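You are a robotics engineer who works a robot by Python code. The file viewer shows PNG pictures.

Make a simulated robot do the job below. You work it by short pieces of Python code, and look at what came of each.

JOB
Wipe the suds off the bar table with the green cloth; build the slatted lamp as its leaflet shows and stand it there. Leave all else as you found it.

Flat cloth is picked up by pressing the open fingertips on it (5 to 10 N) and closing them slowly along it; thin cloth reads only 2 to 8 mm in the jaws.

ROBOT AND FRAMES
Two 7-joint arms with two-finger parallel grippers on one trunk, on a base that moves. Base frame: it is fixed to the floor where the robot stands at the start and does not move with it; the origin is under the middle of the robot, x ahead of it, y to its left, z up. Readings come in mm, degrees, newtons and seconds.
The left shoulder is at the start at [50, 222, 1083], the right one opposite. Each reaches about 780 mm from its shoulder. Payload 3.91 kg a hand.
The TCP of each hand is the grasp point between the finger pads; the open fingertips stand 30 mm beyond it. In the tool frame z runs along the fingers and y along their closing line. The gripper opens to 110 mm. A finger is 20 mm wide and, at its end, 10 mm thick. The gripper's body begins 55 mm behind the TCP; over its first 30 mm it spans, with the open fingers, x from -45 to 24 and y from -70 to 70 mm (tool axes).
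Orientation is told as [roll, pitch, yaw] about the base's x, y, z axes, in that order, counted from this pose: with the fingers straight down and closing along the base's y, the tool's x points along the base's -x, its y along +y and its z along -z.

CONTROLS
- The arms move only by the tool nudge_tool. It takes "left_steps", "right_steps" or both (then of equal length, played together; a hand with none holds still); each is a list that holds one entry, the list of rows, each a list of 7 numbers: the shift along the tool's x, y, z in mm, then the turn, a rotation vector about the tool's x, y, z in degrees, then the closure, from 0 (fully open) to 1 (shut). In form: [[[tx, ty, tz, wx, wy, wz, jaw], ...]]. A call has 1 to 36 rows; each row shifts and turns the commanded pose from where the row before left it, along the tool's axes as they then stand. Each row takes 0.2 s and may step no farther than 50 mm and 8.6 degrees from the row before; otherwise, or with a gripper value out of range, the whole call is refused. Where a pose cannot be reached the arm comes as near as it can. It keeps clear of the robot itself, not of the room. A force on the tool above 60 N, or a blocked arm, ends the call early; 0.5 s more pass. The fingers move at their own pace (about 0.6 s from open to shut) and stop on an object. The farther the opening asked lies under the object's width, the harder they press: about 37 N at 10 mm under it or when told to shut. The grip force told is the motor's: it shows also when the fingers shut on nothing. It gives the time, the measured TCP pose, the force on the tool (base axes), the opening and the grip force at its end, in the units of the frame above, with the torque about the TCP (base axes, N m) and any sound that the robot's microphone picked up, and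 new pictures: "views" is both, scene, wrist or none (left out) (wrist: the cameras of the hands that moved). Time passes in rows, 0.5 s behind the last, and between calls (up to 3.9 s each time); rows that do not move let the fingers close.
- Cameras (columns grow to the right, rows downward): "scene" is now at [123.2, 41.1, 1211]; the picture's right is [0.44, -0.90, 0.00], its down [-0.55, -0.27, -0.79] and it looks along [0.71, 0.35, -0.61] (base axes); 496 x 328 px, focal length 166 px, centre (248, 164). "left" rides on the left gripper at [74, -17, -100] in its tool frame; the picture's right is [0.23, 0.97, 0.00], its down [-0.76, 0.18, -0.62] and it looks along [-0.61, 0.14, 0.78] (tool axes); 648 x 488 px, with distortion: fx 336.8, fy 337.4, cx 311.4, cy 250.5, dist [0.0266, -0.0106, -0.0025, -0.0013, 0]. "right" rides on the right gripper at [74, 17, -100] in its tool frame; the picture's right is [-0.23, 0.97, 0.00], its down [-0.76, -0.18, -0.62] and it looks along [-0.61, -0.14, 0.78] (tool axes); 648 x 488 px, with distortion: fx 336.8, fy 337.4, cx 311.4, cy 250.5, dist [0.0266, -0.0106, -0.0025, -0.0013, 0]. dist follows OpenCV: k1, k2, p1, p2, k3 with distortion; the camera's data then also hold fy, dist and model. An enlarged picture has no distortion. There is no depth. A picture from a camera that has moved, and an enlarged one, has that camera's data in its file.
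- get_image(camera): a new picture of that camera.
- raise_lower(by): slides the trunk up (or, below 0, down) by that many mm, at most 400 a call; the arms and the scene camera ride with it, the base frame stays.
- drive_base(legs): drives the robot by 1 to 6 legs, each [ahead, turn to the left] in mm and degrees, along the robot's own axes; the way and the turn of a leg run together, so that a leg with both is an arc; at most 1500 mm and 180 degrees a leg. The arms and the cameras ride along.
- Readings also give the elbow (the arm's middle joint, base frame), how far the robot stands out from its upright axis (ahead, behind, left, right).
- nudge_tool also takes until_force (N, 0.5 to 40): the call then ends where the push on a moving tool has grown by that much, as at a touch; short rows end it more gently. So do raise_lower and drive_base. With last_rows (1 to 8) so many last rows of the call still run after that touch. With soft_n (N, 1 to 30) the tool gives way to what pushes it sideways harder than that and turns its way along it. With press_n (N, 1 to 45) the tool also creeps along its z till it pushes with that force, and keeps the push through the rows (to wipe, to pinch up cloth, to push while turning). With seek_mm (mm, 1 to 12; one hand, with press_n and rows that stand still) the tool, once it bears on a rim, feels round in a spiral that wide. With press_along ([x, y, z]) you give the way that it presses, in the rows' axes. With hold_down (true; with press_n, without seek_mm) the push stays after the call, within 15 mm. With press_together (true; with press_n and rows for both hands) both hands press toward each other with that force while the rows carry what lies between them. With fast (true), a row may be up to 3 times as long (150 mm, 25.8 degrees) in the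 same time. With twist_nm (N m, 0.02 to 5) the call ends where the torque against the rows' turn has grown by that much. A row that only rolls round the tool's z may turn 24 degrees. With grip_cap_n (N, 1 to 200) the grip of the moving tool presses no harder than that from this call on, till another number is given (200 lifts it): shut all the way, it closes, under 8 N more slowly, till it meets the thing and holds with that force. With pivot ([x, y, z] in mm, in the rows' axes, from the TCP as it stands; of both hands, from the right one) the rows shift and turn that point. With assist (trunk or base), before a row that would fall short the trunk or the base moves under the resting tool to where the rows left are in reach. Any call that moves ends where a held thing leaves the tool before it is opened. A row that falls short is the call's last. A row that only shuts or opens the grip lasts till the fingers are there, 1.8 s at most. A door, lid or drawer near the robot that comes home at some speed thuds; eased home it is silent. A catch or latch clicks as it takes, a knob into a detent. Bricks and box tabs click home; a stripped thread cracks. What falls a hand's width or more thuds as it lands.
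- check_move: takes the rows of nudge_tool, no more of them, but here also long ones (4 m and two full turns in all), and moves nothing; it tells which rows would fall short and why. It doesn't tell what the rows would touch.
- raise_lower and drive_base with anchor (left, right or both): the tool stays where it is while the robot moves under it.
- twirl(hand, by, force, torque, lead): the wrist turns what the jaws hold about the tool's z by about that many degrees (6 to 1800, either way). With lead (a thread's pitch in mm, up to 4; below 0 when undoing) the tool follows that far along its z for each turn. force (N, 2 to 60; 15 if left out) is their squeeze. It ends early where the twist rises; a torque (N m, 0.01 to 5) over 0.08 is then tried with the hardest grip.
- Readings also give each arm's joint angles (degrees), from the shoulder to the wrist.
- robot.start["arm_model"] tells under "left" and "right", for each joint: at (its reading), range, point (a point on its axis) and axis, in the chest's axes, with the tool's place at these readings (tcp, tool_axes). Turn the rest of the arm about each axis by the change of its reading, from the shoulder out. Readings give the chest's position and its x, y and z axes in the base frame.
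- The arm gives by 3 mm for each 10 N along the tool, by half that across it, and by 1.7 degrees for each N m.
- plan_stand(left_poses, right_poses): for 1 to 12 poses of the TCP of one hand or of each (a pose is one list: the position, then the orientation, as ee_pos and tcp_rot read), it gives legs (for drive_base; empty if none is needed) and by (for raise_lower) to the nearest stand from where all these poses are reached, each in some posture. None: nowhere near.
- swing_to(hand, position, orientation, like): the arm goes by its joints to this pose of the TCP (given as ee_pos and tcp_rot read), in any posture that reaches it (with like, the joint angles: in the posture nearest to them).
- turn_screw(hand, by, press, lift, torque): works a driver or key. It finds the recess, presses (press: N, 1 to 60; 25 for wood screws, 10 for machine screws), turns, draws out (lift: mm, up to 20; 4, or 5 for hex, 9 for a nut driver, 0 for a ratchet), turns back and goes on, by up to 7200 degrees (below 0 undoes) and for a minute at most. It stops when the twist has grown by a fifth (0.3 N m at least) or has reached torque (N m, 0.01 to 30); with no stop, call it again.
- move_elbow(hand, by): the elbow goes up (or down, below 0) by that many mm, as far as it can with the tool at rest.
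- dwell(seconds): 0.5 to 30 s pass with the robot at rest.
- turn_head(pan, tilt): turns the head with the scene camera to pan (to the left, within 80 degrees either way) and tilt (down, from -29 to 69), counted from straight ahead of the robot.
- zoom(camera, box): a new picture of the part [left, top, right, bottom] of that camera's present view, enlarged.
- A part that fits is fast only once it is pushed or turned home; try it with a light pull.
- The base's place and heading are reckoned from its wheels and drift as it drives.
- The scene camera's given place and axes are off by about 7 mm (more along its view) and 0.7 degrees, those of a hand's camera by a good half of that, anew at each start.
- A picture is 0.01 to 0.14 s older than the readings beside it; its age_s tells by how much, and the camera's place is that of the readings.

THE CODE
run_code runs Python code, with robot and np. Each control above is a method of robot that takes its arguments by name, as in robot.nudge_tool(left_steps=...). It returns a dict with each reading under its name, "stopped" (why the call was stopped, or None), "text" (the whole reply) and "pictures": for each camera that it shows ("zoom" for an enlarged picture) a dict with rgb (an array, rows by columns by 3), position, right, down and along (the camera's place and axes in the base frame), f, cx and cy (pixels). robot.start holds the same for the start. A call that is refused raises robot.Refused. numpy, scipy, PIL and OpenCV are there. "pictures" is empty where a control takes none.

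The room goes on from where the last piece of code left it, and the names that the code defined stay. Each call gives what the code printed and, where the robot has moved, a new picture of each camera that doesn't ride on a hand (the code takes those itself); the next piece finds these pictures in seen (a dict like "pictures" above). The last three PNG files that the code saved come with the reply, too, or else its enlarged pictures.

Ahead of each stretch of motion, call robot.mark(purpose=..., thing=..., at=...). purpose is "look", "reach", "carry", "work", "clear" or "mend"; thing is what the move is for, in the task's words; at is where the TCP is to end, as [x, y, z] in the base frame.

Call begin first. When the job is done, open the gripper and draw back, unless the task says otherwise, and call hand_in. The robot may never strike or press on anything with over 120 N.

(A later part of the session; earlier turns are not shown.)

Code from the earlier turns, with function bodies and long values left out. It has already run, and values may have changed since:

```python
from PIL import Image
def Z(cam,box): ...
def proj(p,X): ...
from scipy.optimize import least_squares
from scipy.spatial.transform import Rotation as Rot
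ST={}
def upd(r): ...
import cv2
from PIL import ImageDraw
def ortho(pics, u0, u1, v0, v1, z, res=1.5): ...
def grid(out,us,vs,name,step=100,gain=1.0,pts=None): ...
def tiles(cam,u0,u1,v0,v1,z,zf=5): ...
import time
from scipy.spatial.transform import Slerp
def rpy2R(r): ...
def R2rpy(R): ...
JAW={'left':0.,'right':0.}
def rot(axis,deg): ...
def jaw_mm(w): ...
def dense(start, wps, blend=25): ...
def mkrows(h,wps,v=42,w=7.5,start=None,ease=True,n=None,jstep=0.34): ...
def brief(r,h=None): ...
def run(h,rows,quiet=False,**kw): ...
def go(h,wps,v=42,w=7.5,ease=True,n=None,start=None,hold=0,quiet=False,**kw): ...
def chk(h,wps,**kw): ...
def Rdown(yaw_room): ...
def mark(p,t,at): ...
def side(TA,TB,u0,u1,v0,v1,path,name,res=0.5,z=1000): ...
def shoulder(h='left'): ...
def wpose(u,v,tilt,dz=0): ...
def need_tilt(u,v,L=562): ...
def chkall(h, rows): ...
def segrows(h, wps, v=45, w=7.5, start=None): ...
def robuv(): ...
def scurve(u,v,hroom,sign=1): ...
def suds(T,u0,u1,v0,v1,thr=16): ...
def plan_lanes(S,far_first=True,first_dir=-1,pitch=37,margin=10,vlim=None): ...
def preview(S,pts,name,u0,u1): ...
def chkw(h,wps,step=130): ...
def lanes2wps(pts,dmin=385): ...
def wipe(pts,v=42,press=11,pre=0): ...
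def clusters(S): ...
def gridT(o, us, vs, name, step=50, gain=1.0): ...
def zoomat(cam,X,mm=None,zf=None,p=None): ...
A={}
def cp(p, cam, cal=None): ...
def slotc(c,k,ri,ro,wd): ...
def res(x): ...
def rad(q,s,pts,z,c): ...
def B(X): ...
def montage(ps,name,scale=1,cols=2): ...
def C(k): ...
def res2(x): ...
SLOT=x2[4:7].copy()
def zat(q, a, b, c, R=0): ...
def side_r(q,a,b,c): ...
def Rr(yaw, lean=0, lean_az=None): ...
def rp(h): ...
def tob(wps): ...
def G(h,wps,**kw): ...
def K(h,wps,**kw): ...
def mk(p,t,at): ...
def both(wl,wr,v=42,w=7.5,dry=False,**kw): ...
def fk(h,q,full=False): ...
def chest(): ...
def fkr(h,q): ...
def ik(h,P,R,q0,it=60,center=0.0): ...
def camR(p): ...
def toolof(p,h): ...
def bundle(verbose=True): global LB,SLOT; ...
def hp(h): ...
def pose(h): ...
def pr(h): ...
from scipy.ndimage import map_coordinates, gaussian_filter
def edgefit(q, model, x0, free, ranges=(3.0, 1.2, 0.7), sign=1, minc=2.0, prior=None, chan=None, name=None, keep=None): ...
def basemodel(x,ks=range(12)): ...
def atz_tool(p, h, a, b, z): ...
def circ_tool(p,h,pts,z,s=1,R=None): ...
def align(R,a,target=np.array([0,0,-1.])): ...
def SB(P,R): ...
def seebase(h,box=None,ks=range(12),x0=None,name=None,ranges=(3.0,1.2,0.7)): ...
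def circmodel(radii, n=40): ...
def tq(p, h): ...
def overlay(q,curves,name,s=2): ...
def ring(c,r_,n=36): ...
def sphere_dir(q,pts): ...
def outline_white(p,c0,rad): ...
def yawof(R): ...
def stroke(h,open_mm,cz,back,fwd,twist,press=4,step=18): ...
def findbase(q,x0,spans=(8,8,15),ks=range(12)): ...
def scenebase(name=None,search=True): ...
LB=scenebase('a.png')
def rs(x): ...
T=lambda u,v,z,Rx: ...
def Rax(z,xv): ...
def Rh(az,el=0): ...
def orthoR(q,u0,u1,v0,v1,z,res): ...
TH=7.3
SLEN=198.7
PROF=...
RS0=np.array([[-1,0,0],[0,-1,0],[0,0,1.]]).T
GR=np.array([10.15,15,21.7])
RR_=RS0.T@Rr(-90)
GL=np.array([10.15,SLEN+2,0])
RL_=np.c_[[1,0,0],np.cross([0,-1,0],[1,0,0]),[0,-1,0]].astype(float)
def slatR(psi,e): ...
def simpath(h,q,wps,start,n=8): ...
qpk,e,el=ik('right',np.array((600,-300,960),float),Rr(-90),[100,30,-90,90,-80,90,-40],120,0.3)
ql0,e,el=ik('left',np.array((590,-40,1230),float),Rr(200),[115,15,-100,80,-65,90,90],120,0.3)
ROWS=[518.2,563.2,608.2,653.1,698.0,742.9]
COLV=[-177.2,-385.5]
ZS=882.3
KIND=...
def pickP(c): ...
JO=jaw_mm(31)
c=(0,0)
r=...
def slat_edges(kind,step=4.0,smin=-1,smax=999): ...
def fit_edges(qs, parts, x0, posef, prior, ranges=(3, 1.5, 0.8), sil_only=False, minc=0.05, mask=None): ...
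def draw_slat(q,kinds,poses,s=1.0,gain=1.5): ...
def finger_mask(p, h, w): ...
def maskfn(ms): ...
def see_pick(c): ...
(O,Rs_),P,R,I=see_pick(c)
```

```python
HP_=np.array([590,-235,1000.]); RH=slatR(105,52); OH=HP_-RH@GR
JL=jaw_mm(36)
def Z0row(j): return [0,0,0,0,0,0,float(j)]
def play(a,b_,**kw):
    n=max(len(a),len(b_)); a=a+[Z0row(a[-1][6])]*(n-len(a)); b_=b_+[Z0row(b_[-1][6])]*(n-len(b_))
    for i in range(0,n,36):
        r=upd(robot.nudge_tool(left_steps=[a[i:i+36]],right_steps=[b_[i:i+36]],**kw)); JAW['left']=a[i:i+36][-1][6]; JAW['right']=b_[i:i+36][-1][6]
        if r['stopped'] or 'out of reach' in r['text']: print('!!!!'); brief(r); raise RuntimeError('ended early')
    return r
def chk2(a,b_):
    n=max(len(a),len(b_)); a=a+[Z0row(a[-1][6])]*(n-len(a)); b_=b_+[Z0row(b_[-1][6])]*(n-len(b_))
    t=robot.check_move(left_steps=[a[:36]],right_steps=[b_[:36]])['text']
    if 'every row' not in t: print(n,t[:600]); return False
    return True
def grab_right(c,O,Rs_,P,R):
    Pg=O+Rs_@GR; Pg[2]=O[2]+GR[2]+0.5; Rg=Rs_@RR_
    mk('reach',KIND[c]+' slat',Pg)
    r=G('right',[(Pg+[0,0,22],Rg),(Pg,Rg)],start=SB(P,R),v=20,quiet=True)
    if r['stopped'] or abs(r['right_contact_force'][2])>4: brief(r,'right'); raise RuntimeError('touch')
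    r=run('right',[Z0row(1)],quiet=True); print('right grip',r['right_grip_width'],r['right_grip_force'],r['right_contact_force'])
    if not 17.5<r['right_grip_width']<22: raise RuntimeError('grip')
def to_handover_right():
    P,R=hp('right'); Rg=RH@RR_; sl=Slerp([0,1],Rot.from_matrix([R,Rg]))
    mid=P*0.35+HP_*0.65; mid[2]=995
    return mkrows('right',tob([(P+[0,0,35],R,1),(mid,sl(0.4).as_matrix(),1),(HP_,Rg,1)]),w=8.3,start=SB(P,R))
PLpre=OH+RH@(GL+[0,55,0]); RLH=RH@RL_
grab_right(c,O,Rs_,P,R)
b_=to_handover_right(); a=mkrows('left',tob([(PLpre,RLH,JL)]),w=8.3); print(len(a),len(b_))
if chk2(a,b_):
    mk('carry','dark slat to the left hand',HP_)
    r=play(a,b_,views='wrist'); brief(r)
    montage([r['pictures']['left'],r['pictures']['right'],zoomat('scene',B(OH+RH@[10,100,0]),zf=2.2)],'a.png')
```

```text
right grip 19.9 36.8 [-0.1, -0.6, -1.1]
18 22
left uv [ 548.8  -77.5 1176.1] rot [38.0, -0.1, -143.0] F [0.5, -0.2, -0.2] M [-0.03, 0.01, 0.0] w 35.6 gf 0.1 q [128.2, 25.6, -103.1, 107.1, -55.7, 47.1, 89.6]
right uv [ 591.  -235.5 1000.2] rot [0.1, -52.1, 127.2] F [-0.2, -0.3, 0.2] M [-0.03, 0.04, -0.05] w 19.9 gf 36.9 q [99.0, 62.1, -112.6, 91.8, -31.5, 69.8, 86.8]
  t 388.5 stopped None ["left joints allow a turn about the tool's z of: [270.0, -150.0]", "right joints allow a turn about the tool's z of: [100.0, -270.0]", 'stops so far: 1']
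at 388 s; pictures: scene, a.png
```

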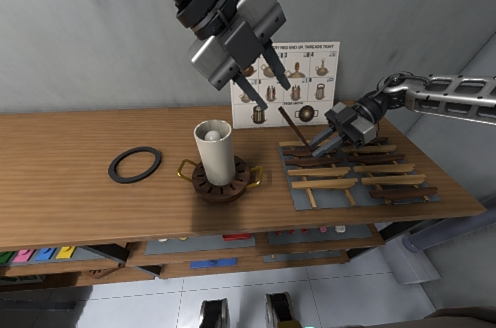

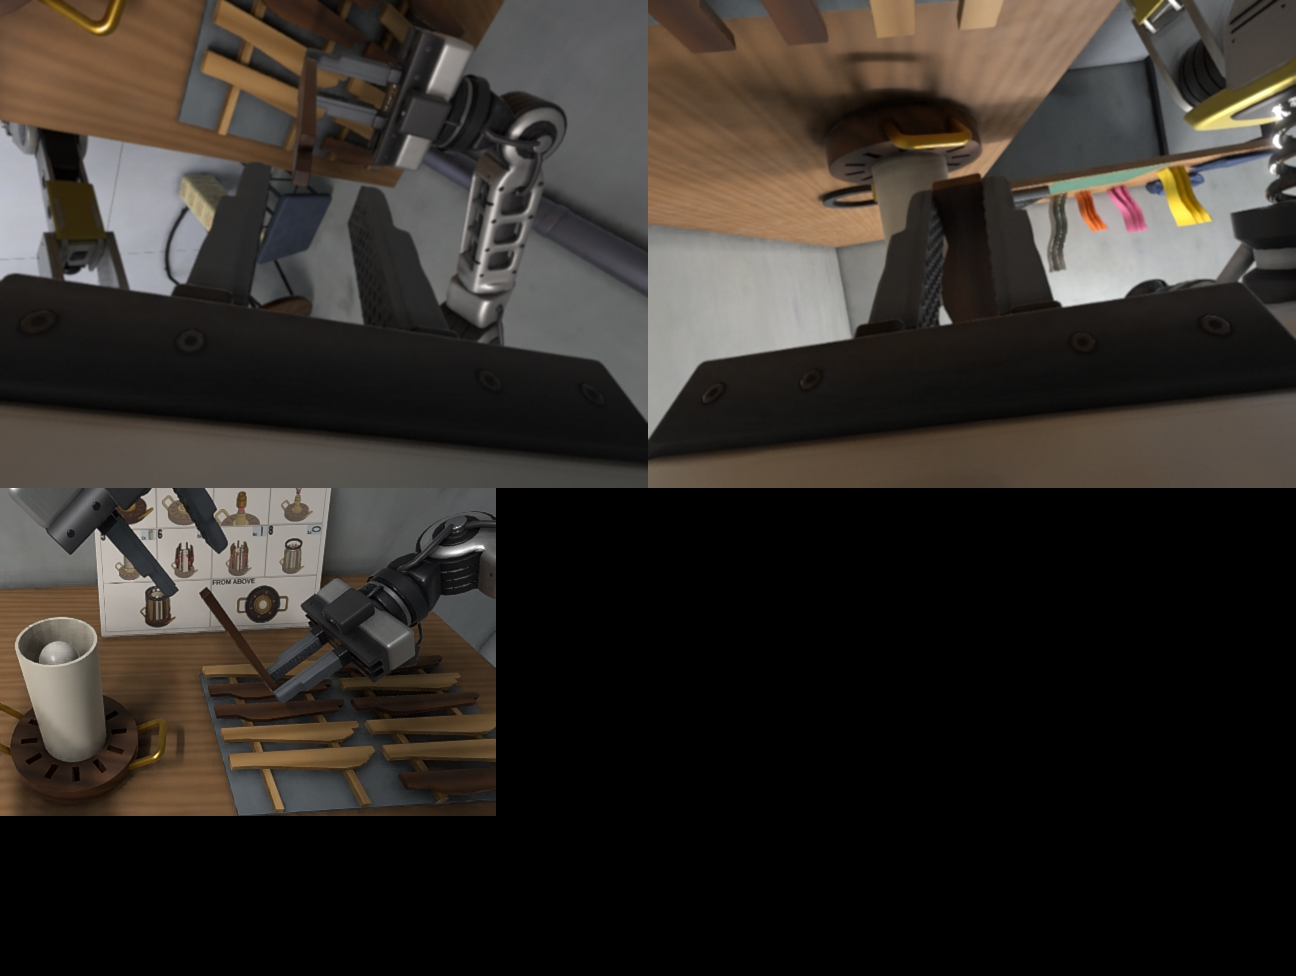

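```python
def slatpose(O0,R0_,x,piv=(10,100,0)):
    dR=Rot.from_rotvec(np.radians(x[3:6])).as_matrix(); piv=np.array(piv,float)
    return O0+R0_@(piv+x[:3]-dR@piv),R0_@dR
def see_handover(kind,show=True):
    pL=Z('left',[205,35,415,193]); qL=cp(pL,'left'); P,R=toolof(pL,'left')
    Pr,Rr_=hp('right'); R0_=Rr_@RR_.T; O0=Pr-R0_@GR
    E=slat_edges(kind,2.5); m=maskfn([finger_mask(pL,'left',ST['left_grip_width'])])
    best=None
    for d0 in ([0,0,0,0,0,0],[0,0,3,0,0,0],[0,0,-3,0,0,0],[0,0,0,1.5,0,0],[0,0,0,-1.5,0,0]):
        O1,R1_=slatpose(O0,R0_,np.array(d0,float),(10,15,0))
        pf=lambda x:[slatpose(O1,R1_,x,(10,15,0))]
        x,ni,n=fit_edges([qL],[E],np.zeros(6),pf,[2,1.5,2,1.5,0.7,0.7],ranges=(3.5,2,1,0.6),mask=m)
        if best is None or ni>best[0]: best=(ni,n,pf(x)[0])
    ni,n,(O,Rs_)=best
    print('slat vs right hand: top off',(R0_.T@(O+Rs_@GL-O0-R0_@GL)).round(1),'foot off',(R0_.T@(O-O0)).round(1),'turn',np.degrees(Rot.from_matrix(R0_.T@Rs_).as_rotvec()).round(1),ni,'/',n)
    qS=cp(zoomat('scene',B(O+Rs_@[10,100,0]),zf=4),'scene')
    return O,Rs_,P,R,[draw_slat(qL,[kind],[(O,Rs_)]),draw_slat(qS,[kind],[(O,Rs_)])]
O,Rs_,P,R,I=see_handover('dark'); montage(I,'a.png',1.3)
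```

```text
slat vs right hand: top off [-2.9  0.2 -3.9] foot off [-0.2  0.1 -2. ] turn [-0.3  6.   0.7] 141 / 160
at 388 s; pictures: a.png
```

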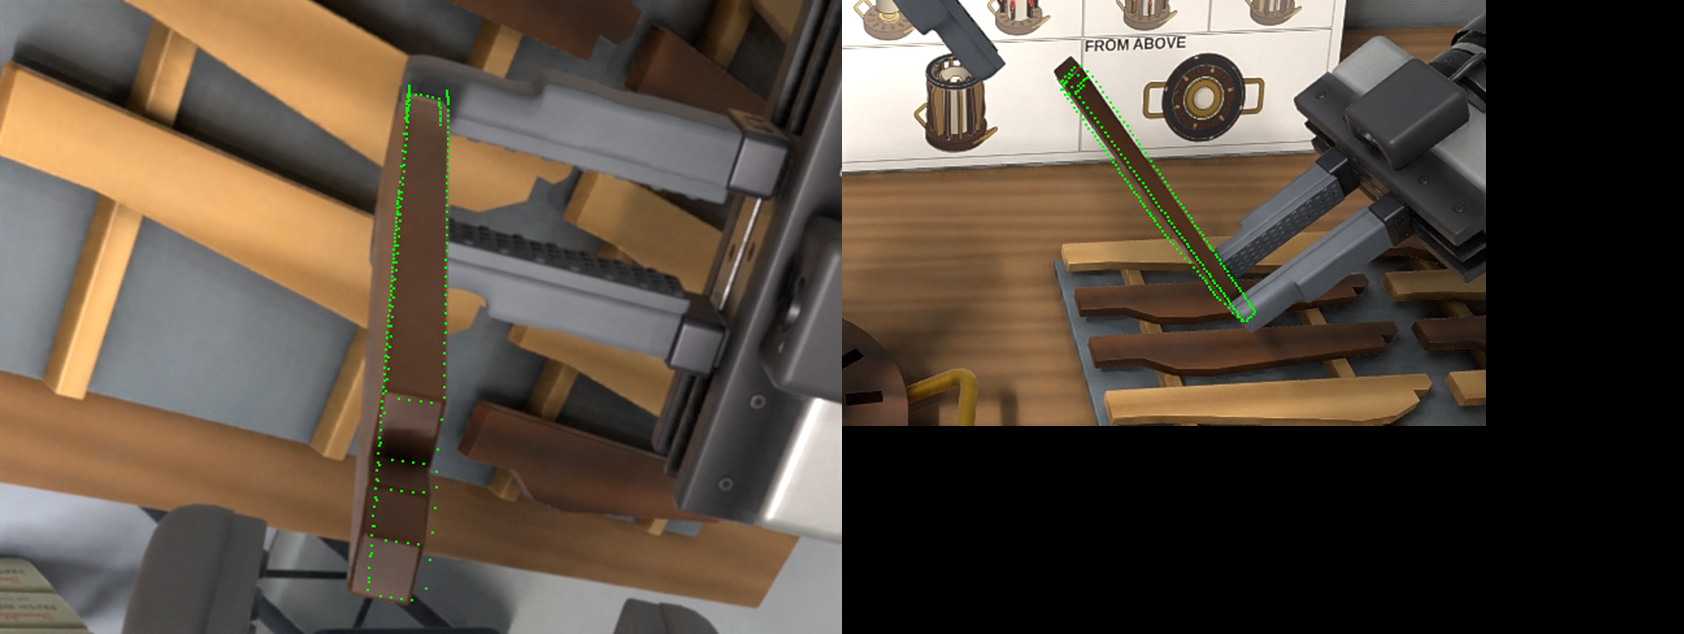

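```python
import inspect
CRE=0.02
def fit_edges(qs,parts,x0,posef,prior,ranges=(3,1.5,0.8),sil_only=False,minc=0.05,mask=None):
    x=np.array(x0,float); G_=[np.log(np.stack([gaussian_filter(q['rgb'][...,k].astype(float),0.9) for k in range(3)],-1)+8) for q in qs]
    for rg in ranges:
        obs=[]
        for qi,(q,g) in enumerate(zip(qs,G_)):
            h,w=g.shape[:2]
            for pi,(E,(O,R_)) in enumerate(zip(parts,posef(x))):
                Pw=O+E[:,0]@R_.T; vw=q['position']-Pw; dist=np.linalg.norm(vw,axis=1); vw/=dist[:,None]
                f1=((E[:,2]@R_.T)*vw).sum(1); f2=((E[:,3]@R_.T)*vw).sum(1)
                vis=(f1*f2<0) if sil_only else ((f1*f2<0)|((f1>CRE)&(f2>CRE)))
                c=proj(q,Pw); t=proj(q,Pw+E[:,1]@R_.T*0.5)-c; tl=np.linalg.norm(t,axis=1); nn=np.c_[t[:,1],-t[:,0]]/tl[:,None]
                ppm=q['f']/((Pw-q['position'])@q['along']); vis&=(ppm>0)
                s=np.linspace(-1,1,41); S=s[None]*(rg*ppm[:,None]+1); pts=c[:,None]+S[...,None]*nn[:,None]
                vis&=(pts[...,0].min(1)>2)&(pts[...,0].max(1)<w-2)&(pts[...,1].min(1)>2)&(pts[...,1].max(1)<h-2)
                if mask is not None: vis&=mask(qi,q,c,Pw)
                def samp(o): 
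                    pp=pts+o*nn[:,None]; return np.stack([map_coordinates(g[...,k],[pp[...,1]-.5,pp[...,0]-.5],order=1,mode='nearest') for k in range(3)],-1)
                d=np.linalg.norm(samp(1.2)-samp(-1.2),axis=-1); sc=np.minimum(d,0.12+0.15*d)*np.exp(-0.5*(s/0.7)**2)[None]
                pk=np.zeros_like(d,bool); pk[:,1:-1]=(d[:,1:-1]>=d[:,:-2])&(d[:,1:-1]>=d[:,2:]); sc=np.where(pk,sc,0)
                i=sc.argmax(1); ar=np.arange(len(i)); vis&=sc[ar,i]>minc
                # weight: edges seen end-on count less
                wt=np.clip(tl/(0.5*ppm),0.3,1)**0.5
                obs.append((qi,pi,E[vis,0],pts[ar,i][vis],(nn*wt[:,None]/ppm[:,None])[vis]))
        def rs(y):
            ps=posef(y); out=[((proj(qs[qi],ps[pi][0]+Pl@ps[pi][1].T)-e)*nn).sum(1)/0.2 for qi,pi,Pl,e,nn in obs if len(Pl)]
            out=np.concatenate(out); k=max(rg,0.8); out=np.sign(out)*k*np.sqrt(np.log1p((out/k)**2))
            return np.r_[out,(y-x0)/np.array(prior)]
        f=least_squares(rs,x); x=f.x
    r_=f.fun[:-len(x)]; return x,int((np.abs(r_)<0.7).sum()),len(r_)
def see_handover(kind,show=True):
    pL=Z('left',[205,35,415,193]); qL=cp(pL,'left'); P,R=toolof(pL,'left')
    Pr,Rr_=hp('right'); R0_=Rr_@RR_.T; O0=Pr-R0_@GR
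    E=slat_edges(kind,2.5); m=maskfn([finger_mask(pL,'left',ST['left_grip_width'])])
    out=[]
    for dn in (-4,-2,0,2,4):
      for dr in (-2.5,0,2.5):
        O1,R1_=slatpose(O0,R0_,np.array([dr,0,dn,0,0,0.]),(10,15,0))
        pf=lambda x:[slatpose(O1,R1_,x,(10,15,0))]
        x,ni,n=fit_edges([qL],[E],np.zeros(6),pf,[1,0.5,1,0.6,0.05,0.2],ranges=(1.8,1,0.6),mask=m)
        out.append((ni,n,pf(x)[0]))
    out.sort(key=lambda a:-a[0]); ni,n,(O,Rs_)=out[0]
    print('slat vs right hand: top off',(R0_.T@(O+Rs_@GL-O0-R0_@GL)).round(1),'foot off',(R0_.T@(O-O0)).round(1),'turn',np.degrees(Rot.from_matrix(R0_.T@Rs_).as_rotvec()).round(1),[o[0] for o in out[:4]],'/',n)
    qS=cp(zoomat('scene',B(O+Rs_@[10,100,0]),zf=4),'scene')
    return O,Rs_,P,R,[draw_slat(qL,[kind],[(O,Rs_)]),draw_slat(qS,[kind],[(O,Rs_)])]
t=time.time(); O,Rs_,P,R,I=see_handover('dark'); montage(I,'a.png',1.3); print(time.time()-t)
```

```text
slat vs right hand: top off [-2.6  0.8 -5.5] foot off [-1.4  0.7 -5.6] turn [ 0.  -0.   0.3] [100, 95, 92, 88] / 190
4.538026571273804
at 388 s; pictures: a.png
```

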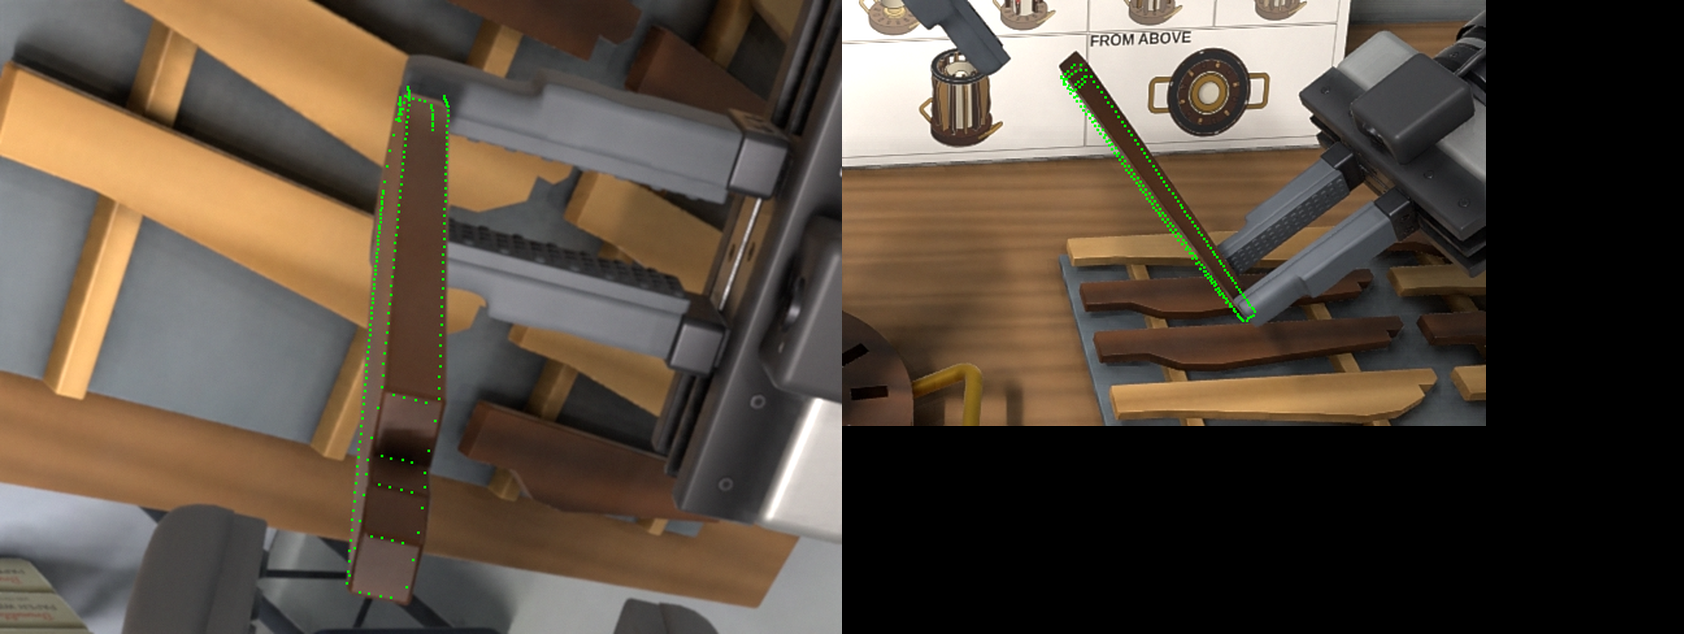

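```python
def take_left(O,Rs_,P,R,kind,ds=0):
    Pg=O+Rs_@(GL+[0,ds,0]); Rg=Rs_@RL_
    mk('reach',kind+' slat in the right hand',Pg)
    r=G('left',[(Pg+Rs_[:,1]*32,Rg),(Pg,Rg)],start=SB(P,R),v=25,quiet=True)
    if r['stopped'] or np.linalg.norm(r['left_contact_force'])>3.5: brief(r); raise RuntimeError('touch')
    r=run('left',[Z0row(1)],quiet=True); print('left grip',r['left_grip_width'],r['left_grip_force'],'F',r['left_contact_force'],r['right_contact_force'])
    if not 5<r['left_grip_width']<9.5: raise RuntimeError('grip')
take_left(O,Rs_,P,R,'dark',3)
A['Lh1']=Z('left',[205,35,445,216]); A['Lh2']=Z('left',[240,150,400,270])
P,R=hp('right'); mk('clear','dark slat',P-R[:,2]*45)
r=run('right',[Z0row(JO),[0,0,-15,0,0,0,JO],[0,0,-30,0,0,0,JO]],quiet=True)
A['Lh3']=Z('left',[205,60,445,241]); A['Sh3']=zoomat('scene',B(O+Rs_@[10,100,0]),zf=4); brief(r)
montage([A['Lh1'],A['Lh2'],A['Lh3'],A['Sh3']],'a.png')
```

```text
left grip 7.2 36.9 F [-0.2, 0.9, 0.0] [-0.1, 0.0, -0.3]
left uv [ 556.2 -103.2 1133.9] rot [38.0, -0.1, -142.5] F [0.0, 0.0, 0.2] M [0.02, -0.02, 0.02] w 7.2 gf 37.6 q [125.1, 19.9, -107.1, 106.0, -60.9, 40.5, 93.1]
right uv [ 598.6 -271.3 1028.7] rot [-0.2, -52.0, 127.6] F [-1.0, -0.4, -0.7] M [0.01, -0.01, -0.01] w 31.1 gf 0.1 q [101.7, 64.0, -111.1, 86.8, -31.2, 77.9, 86.3]
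  t 391.6 stopped None ["right joints allow a turn about the tool's z of: [100.0, -270.0]", 'stops so far: 1']
at 392 s; pictures: scene, a.png
```

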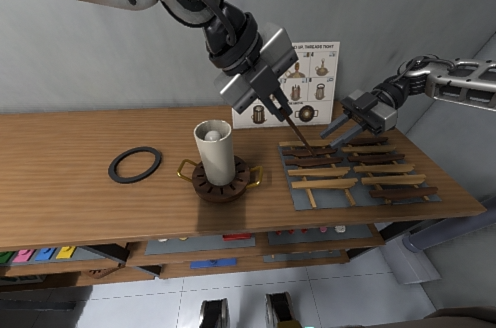

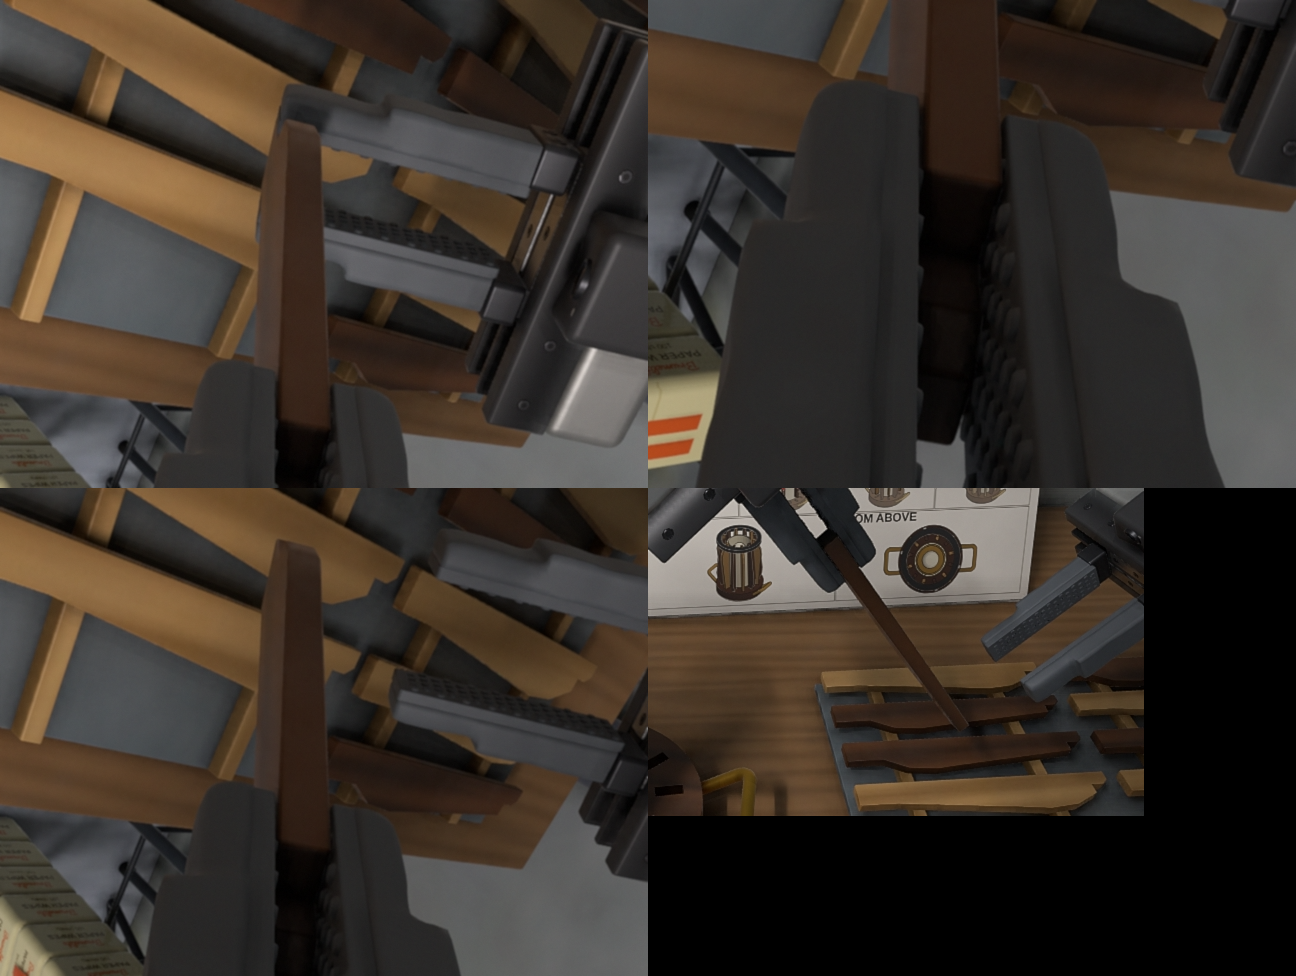

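```python
TH=7.6
RSL=RL_.T; OSL=-RSL@GL      # slat pose in the left tool frame, nominal
def toolq(p,h):
    q=cp(p,h); P,R=toolof(p,h); q['position']=R.T@(q['position']-P)
    for k in ('right','down','along'): q[k]=R.T@q[k]
    return q
def gap_mask(p,h,w):
    q=cp(p,h); P,R=toolof(p,h); H_,W_=p['rgb'].shape[:2]; m=np.ones((H_,W_),np.uint8)
    boxes=[((-10.5,10.5),(sg*(w/2-0.4),sg*(w/2+13)),(5,30.7)) for sg in (1,-1)]+[((-10.5,10.5),(sg*(w/2-0.4),sg*(w/2+18)),(-56,9)) for sg in (1,-1)]+[((-30,22),(-72,72),(-70,-53))]
    for bx,by,bz in boxes:
        pts=proj(q,np.array([P+R@[a,b,c_] for a in bx for b in by for c_ in bz])); cv2.fillConvexPoly(m,cv2.convexHull(np.clip(pts,-5000,5000).astype(np.int32)),0)
    return m
def bright(q,g=1.0,gamma=0.6):
    q=dict(q); q['rgb']=(np.clip(q['rgb']/255.*g,0,1)**gamma*255).astype(np.uint8); return q
def inhand(kind,x0=np.zeros(6),starts=None):
    p1=Z('left',[240,60,400,180]); p2=Z('left',[240,160,400,280]); qs=[toolq(p1,'left'),toolq(p2,'left')]
    m=maskfn([gap_mask(p,'left',ST['left_grip_width']) for p in (p1,p2)]); E=slat_edges(kind,2.5)
    # more weight for the cross edges, which fix depth and lean
    cross=E[np.abs(E[:,1,2])>0.9]; E=np.vstack([E,cross,cross])
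    out=[]
    for d in (starts or [(dr,ds,tl) for dr in (-1.5,0,1.5) for ds in (-2,0,2) for tl in (-0.7,0,0.7)]):
        xs=np.array(x0,float)+[d[0],d[1],0,0,0,d[2]]
        pf=lambda x:[slatpose(OSL,RSL,x,(10,185,0))]
        x,ni,n=fit_edges(qs,[E],xs,pf,[1.5,1.5,0.15,0.3,0.05,0.5],ranges=(1.5,0.8,0.5),mask=m,minc=0.04)
        out.append((ni,n,x))
    out.sort(key=lambda a:-a[0]); x=out[0][2]; O,R_=pf(x)[0]
    for o in out[:3]:
        Oo,Ro=pf(o[2])[0]; print('  in hand',o[2].round(2),o[0],'/',o[1],'foot',(Oo+Ro@[10.15,0,0]).round(2))
    return O,R_,[draw_slat(bright(q),[kind],[(O,R_)],gain=1) for q in qs],x
t=time.time(); Oi,Ri,I,xi=inhand('dark'); montage(I,'a.png',1.3); print(time.time()-t)
```

```text
in hand [-0.47  1.48 -0.22  0.52 -0.04 -0.19] 186 / 207 foot [ -1.07  -1.9  199.21]
  in hand [-0.53  1.32 -0.22  0.51 -0.04 -0.17] 186 / 209 foot [ -1.09  -1.87 199.37]
  in hand [-0.47  1.42 -0.25  0.5  -0.05 -0.19] 186 / 208 foot [ -1.08  -1.86 199.27]
6.904488801956177
at 392 s; pictures: a.png
```

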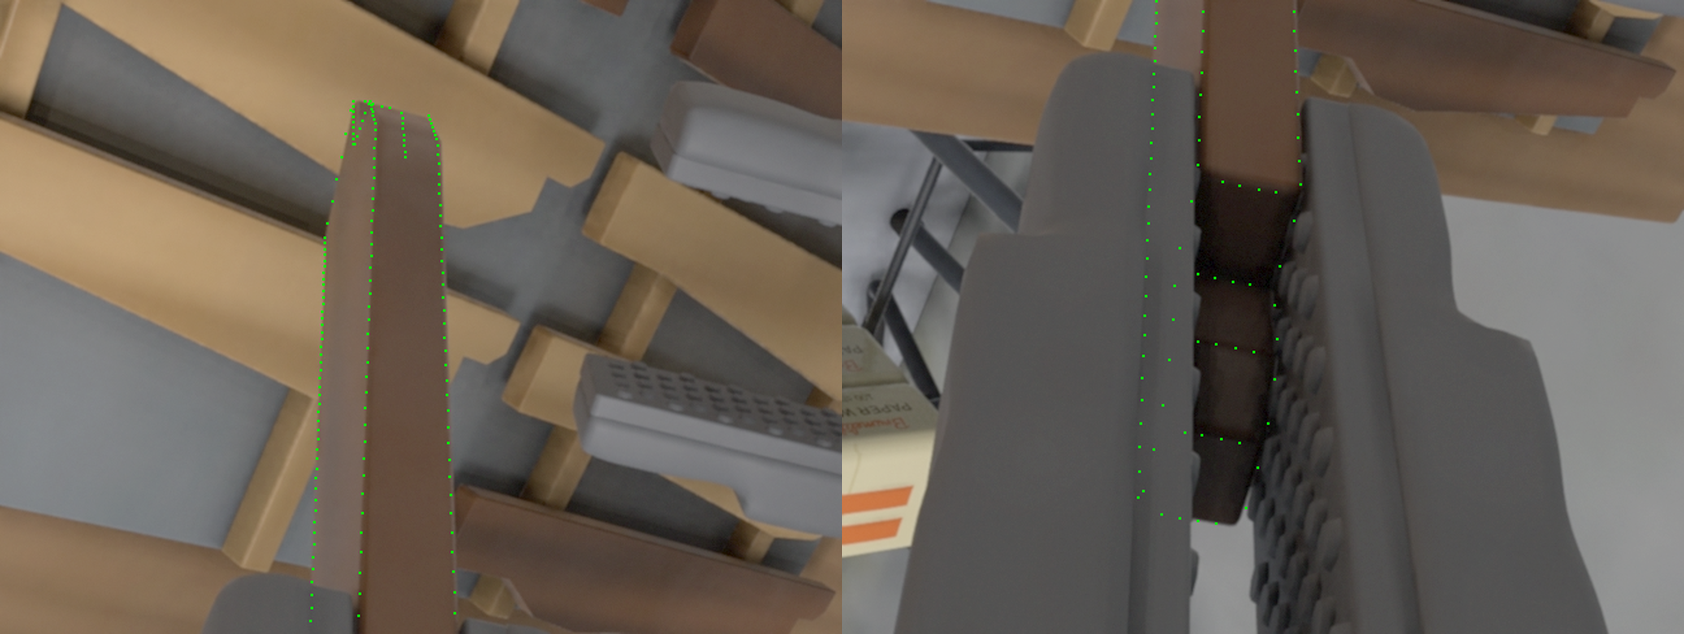

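```python
def rows_from(P,R,samples):
    rows=[]
    for p,Rn,j in samples:
        w=np.degrees(Rot.from_matrix(R.T@Rn).as_rotvec()); w[np.abs(w)<1e-6]=0
        rows.append([*map(float,R.T@(p-P)),*map(float,w),float(np.clip(j,0,1))]); P,R=p,Rn
    return rows
def resample(pts,s):
    pts=np.array(pts,float); L=np.r_[0,np.cumsum(np.linalg.norm(np.diff(pts,axis=0),axis=1))]
    return np.c_[[np.interp(np.array(s)*L[-1],L,pts[:,k]) for k in range(3)]].T,L[-1]
def easeprof(n):
    wt=np.ones(n); wt[0]=0.6; wt[-1]=0.4
    if n>4: wt[-2]=0.75
    return np.cumsum(wt)/wt.sum()
def slotframe(x,k):
    ph=np.radians(x[3]+15+30*k); e=np.array([np.cos(ph),np.sin(ph),0]); z=np.array([0,0,1.])
    return np.array(x[:3])+e*(SLOT[0]+SLOT[1])/2,np.c_[e,z,np.cross(e,z)]
ROLL=16.0
def left_to_slot(k,hover=8):
    P,R=hp('left'); ph=LB[3]+15+30*k; yaw=(ph-180+65)%360-65
    y0=yawof(R)%360; c=LB[:2]; zT=LB[2]+199.5
    # stand the slat up
    y1=y0+np.clip(yaw-y0,-12,12); az0=262.; pol=lambda r_,a,z:np.array([c[0]+r_*np.cos(np.radians(a)),c[1]+r_*np.sin(np.radians(a)),z])
    az1=ph%360
    if az1<105: az1+=360
    P1=pol(135,az0+np.clip(az1-az0,-8,8),zT+62); sl=Slerp([0,1],Rot.from_matrix([R,Rr(y1)])); n1=int(np.ceil(np.degrees(Rot.from_matrix(R.T@Rr(y1)).magnitude())/8.2))
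    S=[(P+(P1-P)*t,sl(t).as_matrix() if t<1 else Rr(y1),1) for t in np.arange(1,n1+1)/n1]
    a0=az0+np.clip(az1-az0,-8,8)
    pts=[P1]+[pol(135-15*min(1,3*t),a0+(az1-a0)*t,zT+62-22*t) for t in np.linspace(0,1,14)[1:]]+[pol(84,az1,zT+28),pol(60.8,az1,zT+hover+6),pol(60.8,az1,zT+hover)]
    L=resample(pts,[1])[1]; Lr=60+40
    n2=max(int(np.ceil(L/32))+1,int(np.ceil(abs(yaw-y1)/ROLL/(1-Lr/L*0.8))) if L>130 else int(np.ceil(abs(yaw-y1)/ROLL))+4)
    s=easeprof(n2); pp,_=resample(pts,s)
    nr=max(int(np.sum(s*L<L-62)),int(np.ceil(abs(yaw-y1)/ROLL)),1)
    if np.sum(s*L<L-62)<nr:   # wait out on the orbit till the turn is done
        s=np.r_[np.linspace(0,(L-62)/L,nr+1)[1:],1-np.array([36,15,4,0])/L]; pp,_=resample(pts,s)
    S+=[(pp[i],Rr(y1+(yaw-y1)*min(1,(i+1)/nr)),1) for i in range(len(pp))]
    return rows_from(P,R,S),S
def right_to_pick(c):
    P,R=hp('right'); T_=pickP(c); y0=yawof(R)%360; y1=y0+20
    P1=P*0.7+T_*0.3; P1[2]=1010; sl=Slerp([0,1],Rot.from_matrix([R,Rr(y1)])); n1=int(np.ceil(np.degrees(Rot.from_matrix(R.T@Rr(y1)).magnitude())/8.2))
    S=[(P+(P1-P)*t,sl(t).as_matrix() if t<1 else Rr(y1),JO) for t in np.arange(1,n1+1)/n1]
    n2=int(np.ceil((270-y1)/ROLL)); P2=T_+[0,0,72]
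    S+=[(P1+(P2-P1)*t,Rr(y1+(270-y1)*t),JO) for t in np.arange(1,n2+1)/n2]+[(T_+[0,0,52],Rr(270),JO),(T_+[0,0,45],Rr(270),JO)]
    return rows_from(P,R,S),S
LB=scenebase(search=False)
DARK=[(0,0),(0,3),(0,4),(1,0),(1,3),(1,5)]; LIGHT=[(0,1),(0,2),(0,5),(1,1),(1,2),(1,4)]
k=6; c=DARK[1]
a,Sa_=left_to_slot(k); b_,Sb_=right_to_pick(c); print(len(a),len(b_),np.abs(np.array(a)).max(0),np.abs(np.array(b_)).max(0))
print(np.array([np.r_[s[0],yawof(s[1])] for s in Sa_]).round())
print(chk2(a,b_))
```

```text
base by head [598.27  29.41 898.2  -11.17] 138 171
23 19 [13.13 12.37  6.93  7.57  0.78 14.95  1.  ] [ 6.33  6.32 20.    1.3   7.35 14.48  0.72]
[[ 556. -102. 1139. -167.]
 [ 557. -102. 1144. -170.]
 [ 558. -101. 1149. -172.]
 [ 560. -101. 1154. -174.]
 [ 561. -100. 1160. -177.]
 [ 554.  -96. 1159.  168.]
 [ 544.  -88. 1157.  153.]
 [ 534.  -79. 1155.  138.]
 [ 526.  -68. 1153.  123.]
 [ 517.  -59. 1151.  108.]
 [ 508.  -49. 1149.   94.]
 [ 500.  -39. 1147.   79.]
 [ 493.  -27. 1145.   64.]
 [ 487.  -15. 1143.   49.]
 [ 483.   -3. 1141.   34.]
 [ 480.   10. 1139.   19.]
 [ 480.   22. 1137.    4.]
 [ 493.   22. 1133.    4.]
 [ 506.   23. 1129.    4.]
 [ 518.   24. 1124.    4.]
 [ 530.   25. 1117.    4.]
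 [ 538.   25. 1111.    4.]
 [ 538.   25. 1106.    4.]]
True
at 392 s; pictures: scene, 763_zoom.png
```

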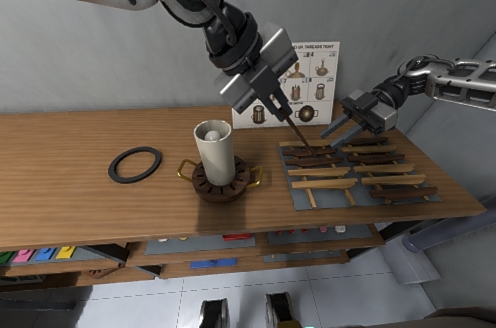

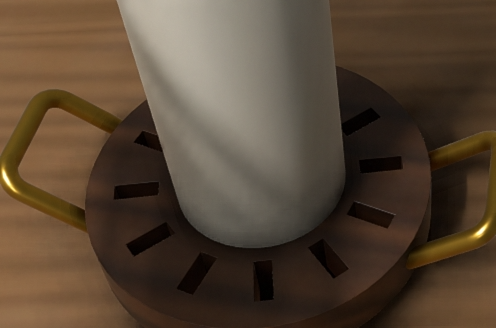

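```python
def carry(k,c,kind):
    global ROLL
    a,Sa_=left_to_slot(k)
    b_=right_to_pick(c)[0] if c is not None else None
    mk('carry',kind+' slat to its slot',Sa_[-1][0])
    if b_ is None: return run('left',a)
    if not chk2(a,b_): raise RuntimeError('reach')
    return play(a,b_)
try: r=carry(k,c,'dark')
except robot.Refused as e:
    print('refused',e); ROLL=8.3; r=carry(k,c,'dark')
brief(r)
def slat_mask(p,Oi,Ri,kind,w):
    q=toolq(p,'left'); m=gap_mask(p,'left',w); pf=PROF[kind]
    pts=np.array([Oi+Ri@[w_,s,z] for s,w_ in pf for z in (-TH/2-.7,TH/2+.7)]); cv2.fillConvexPoly(m,cv2.convexHull(proj(q,pts).astype(np.int32)),0); return m
PLACED={}
def see_slot(k,kind,Oi,Ri,quiet=False):
    p=Z('left',[185,15,425,196]); q=cp(p,'left'); P,R=toolof(p,'left')
    m=slat_mask(p,Oi,Ri,kind,7.2)
    for j,kd in PLACED.items():
        Cj,Rj=slotframe(LB,j); pts=np.array([Cj+Rj@[w_-10.15,max(s-20,0),z] for s,w_ in PROF[kd] for z in (-TH/2-2.5,TH/2+2.5)]); cv2.fillConvexPoly(m,cv2.convexHull(np.clip(proj(q,pts),-5000,5000).astype(np.int32)),0)
    pts=np.vstack([ring(LB[:3],42.5),ring(LB[:3]+[0,0,157],42.5)]); cv2.fillConvexPoly(m,cv2.convexHull(np.clip(proj(q,pts),-5000,5000).astype(np.int32)),0)
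    keep=lambda Pw:maskfn([m])(0,q,proj(q,Pw),Pw)
    ks=[j for j in range(12) if j not in PLACED]
    def mod(x):
        P_,N_=basemodel(x,ks); return P_,N_
    mod.up=basemodel.up
    x,ni,n=edgefit(q,mod,LB,[0,1,2,3],ranges=(3.5,1.5,0.7),prior=[2,2,1.2,0.12],keep=keep,name=1)
    Cs,Rk=slotframe(x,k); foot=P+R@(Oi+Ri@[10.15,0,0]); Rw_=R@Ri
    if not quiet: print('base',x.round(2),ni,'/',n,'| foot-slot (r,z,n)',(Rk.T@(foot-Cs)).round(2),'lean',np.degrees(Rot.from_matrix(Rk.T@Rw_).as_rotvec()).round(2))
    I=draw_slat(q,[kind],[(P+R@Oi,Rw_)],gain=1.6); d=ImageDraw.Draw(I); Pm=mod(x)[0]
    for a_,b2 in proj(q,Pm[keep(Pm)]): d.rectangle([a_-1,b2-1,a_,b2],fill=(255,255,0))
    return x,P,R,I
x,P,R,I=see_slot(k,'dark',Oi,Ri)
def scene_check(x,P,R,Oi,Ri,kind,zf=5):
    off=LB[:3]-x[:3]; O_=P+R@Oi+off
    return draw_slat(cp(zoomat('scene',B(O_+[0,0,50]),zf=zf),'scene'),[kind],[(O_,R@Ri)],s=1.3)
montage([I,scene_check(x,P,R,Oi,Ri,'dark')],'a.png',1.3)
```

```text
refused row 6 steps farther than a row can; nothing moved
left uv [ 538.    24.7 1105.4] rot [0.2, -0.1, 26.5] F [-0.5, -0.3, 0.7] M [0.0, -0.01, 0.0] w 7.2 gf 36.9 q [104.2, 23.6, -81.8, 104.0, -73.9, 100.2, -94.1]
right uv [ 643.6 -191.   948.8] rot [0.2, -0.2, -68.1] F [0.2, -1.2, -0.3] M [0.01, 0.02, -0.01] w 31.1 gf 0.2 q [102.6, 36.2, -113.4, 93.3, -80.6, 73.8, -35.1]
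  t 400.4 stopped None ["left joints allow a turn about the tool's z of: [80.0, -310.0]", "right joints allow a turn about the tool's z of: [210.0, -130.0]", 'stops so far: 1']
base [597.36  26.52 897.73 -11.44] 123 / 137 | foot-slot (r,z,n) [-2.68  7.65  0.12] lean [ 0.37  0.69 -0.3 ]
at 400 s; pictures: scene, a.png
```

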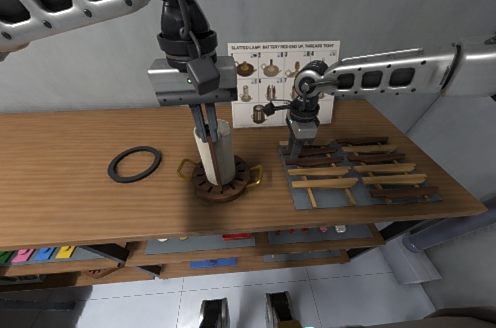

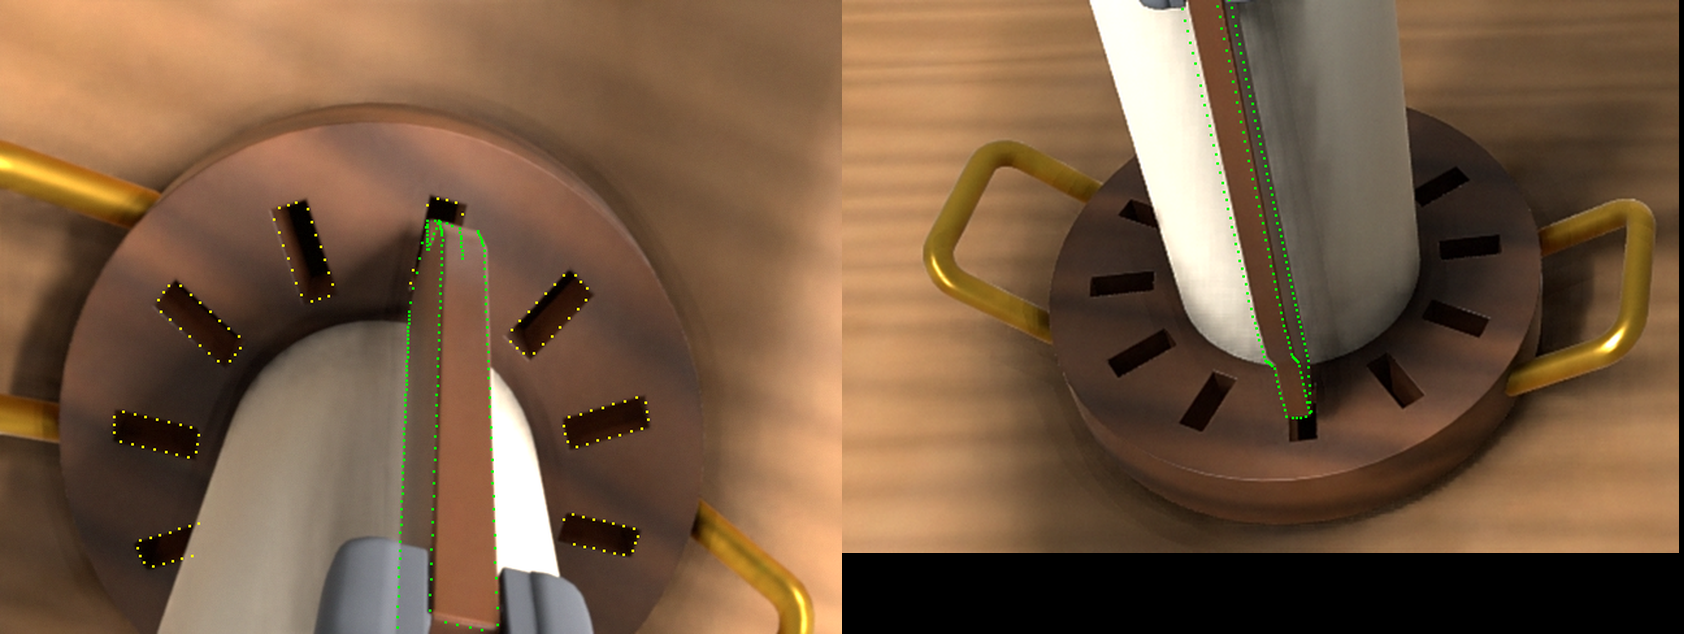

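```python
def slat_target(x,k,Oi,Ri,dz,dr=0,dn=0):
    Cs,Rk=slotframe(x,k); Rn=Rk@Ri.T; return Cs+Rk@[dr,dz,dn]-Rn@(Oi+Ri@[10.15,0,0]),Rn
Pn,Rn=slat_target(x,k,Oi,Ri,2.5)
r=G('left',[(Pn,Rn)],start=SB(P,R),n=2,ease=False,quiet=True)
x,P,R,I=see_slot(k,'dark',Oi,Ri)
Pn,Rn=slat_target(x,k,Oi,Ri,1.5); Pe,_=slat_target(x,k,Oi,Ri,-30)
mk('work','press the dark slat into its slot',Pe+[0,0,8])
rows=mkrows('left',tob([(Pn,Rn)]),start=SB(P,R),n=1)+mkrows('left',tob([(Pe,Rn)]),start=SB(Pn,Rn),v=3,ease=False)
r=run('left',rows,until_force=4)
x,P,R,I2=see_slot(k,'dark',Oi,Ri)
montage([I,I2,scene_check(x,P,R,Oi,Ri,'dark')],'a.png',1.0)
```

```text
base [596.94  27.72 899.28 -11.2 ] 119 / 136 | foot-slot (r,z,n) [-1.4   2.52  0.04] lean [ 0.04 -0.34 -0.24]
left uv [ 536.3   23.9 1074.3] rot [0.6, 0.2, 25.7] F [0.1, -0.1, 0.4] M [0.03, -0.13, -0.02] w 7.2 gf 36.7 q [100.9, 23.9, -83.9, 106.3, -77.2, 97.7, -93.9]
  t 404.0 stopped stopped in row 12 (left hand): the force on the tool changed by as much as was asked; the commanded pose now lies on the row's line, as far along as the tool got ["left joints allow a turn about the tool's z of: [80.0, -300.0]", 'stops so far: 1', "stopped in row 12 (left hand): the force on the tool changed by as much as was asked; the commanded pose now lies on the row's line, as far along as the tool got"]
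base [596.14  27.18 899.3  -11.47] 105 / 115 | foot-slot (r,z,n) [  0.04 -24.39  -0.12] lean [ 0.   -0.08 -0.01]
at 404 s; pictures: scene, a.png
```

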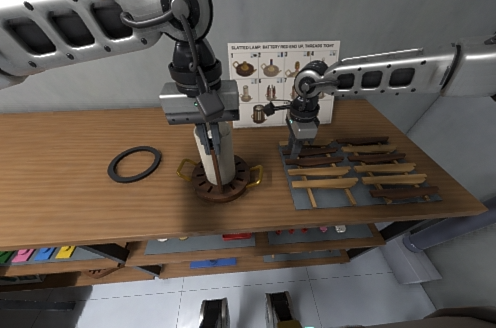

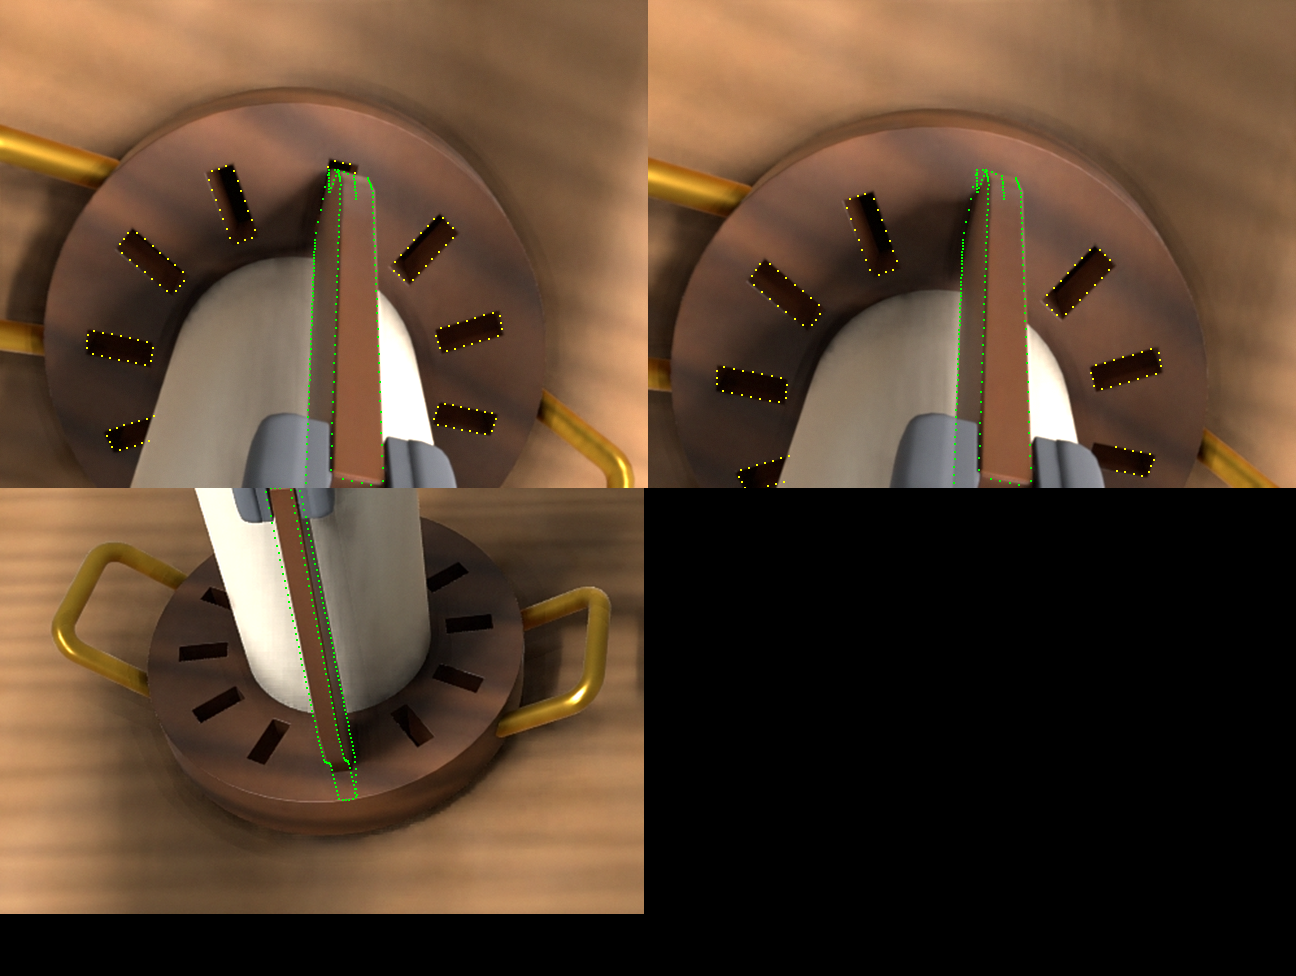

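```python
r=run('left',[Z0row(1)]*7,press_n=20)
x,P,R,I2=see_slot(k,'dark',Oi,Ri); Cs,Rk=slotframe(x,k); z0=(P+R@(Oi+Ri@[10.15,0,0])-Cs)[2]
for i in range(6):
    Fz=ST['left_contact_force'][2]
    if Fz<-3: break
    s=float(np.clip((Fz+3.5)*0.5,1.5,12))
    r=run('left',[[0,0,-s,0,0,0,1]]+[Z0row(1)]*2,quiet=True); ST['left_contact_force']=r['left_mean force'] if 'left_mean force' in r else r['left_contact_force']
    print('up',round(s,1),ST['left_contact_force'],[l for l in r['text'].split('\n') if 'sound' in l or 'hear' in l])
    x,P,R,I2=see_slot(k,'dark',Oi,Ri); Cs,Rk=slotframe(x,k); z1=(P+R@(Oi+Ri@[10.15,0,0])-Cs)[2]
    if z1-z0>2.2: break
montage([I2,scene_check(x,P,R,Oi,Ri,'dark')],'a.png',1.0)
```

```text
left uv [ 536.7   22.6 1073.7] rot [0.6, 0.0, 25.8] F [-0.4, 0.7, 18.6] M [0.11, 0.01, 0.02] w 7.2 gf 36.7 q [100.8, 23.8, -83.9, 106.3, -77.5, 97.7, -93.8]
  t 405.6 stopped None ["left joints allow a turn about the tool's z of: [80.0, -300.0]", 'stops so far: 1']
base [596.59  28.42 900.03 -11.5 ] 107 / 116 | foot-slot (r,z,n) [ -0.07 -24.73  -0.86] lean [-0.1  -0.04 -0.13]
up 11.1 [1.18, 0.82, -0.14] []
base [596.11  28.12 898.94 -11.46] 108 / 119 | foot-slot (r,z,n) [ -0.02 -23.09  -0.61] lean [-0.05 -0.1  -0.11]
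up 1.7 [0.63, 0.51, -0.79] []
base [597.13  28.06 899.05 -11.4 ] 110 / 122 | foot-slot (r,z,n) [ -0.01 -21.63  -0.53] lean [-0.02 -0.1  -0.16]
at 407 s; pictures: scene, a.png
```

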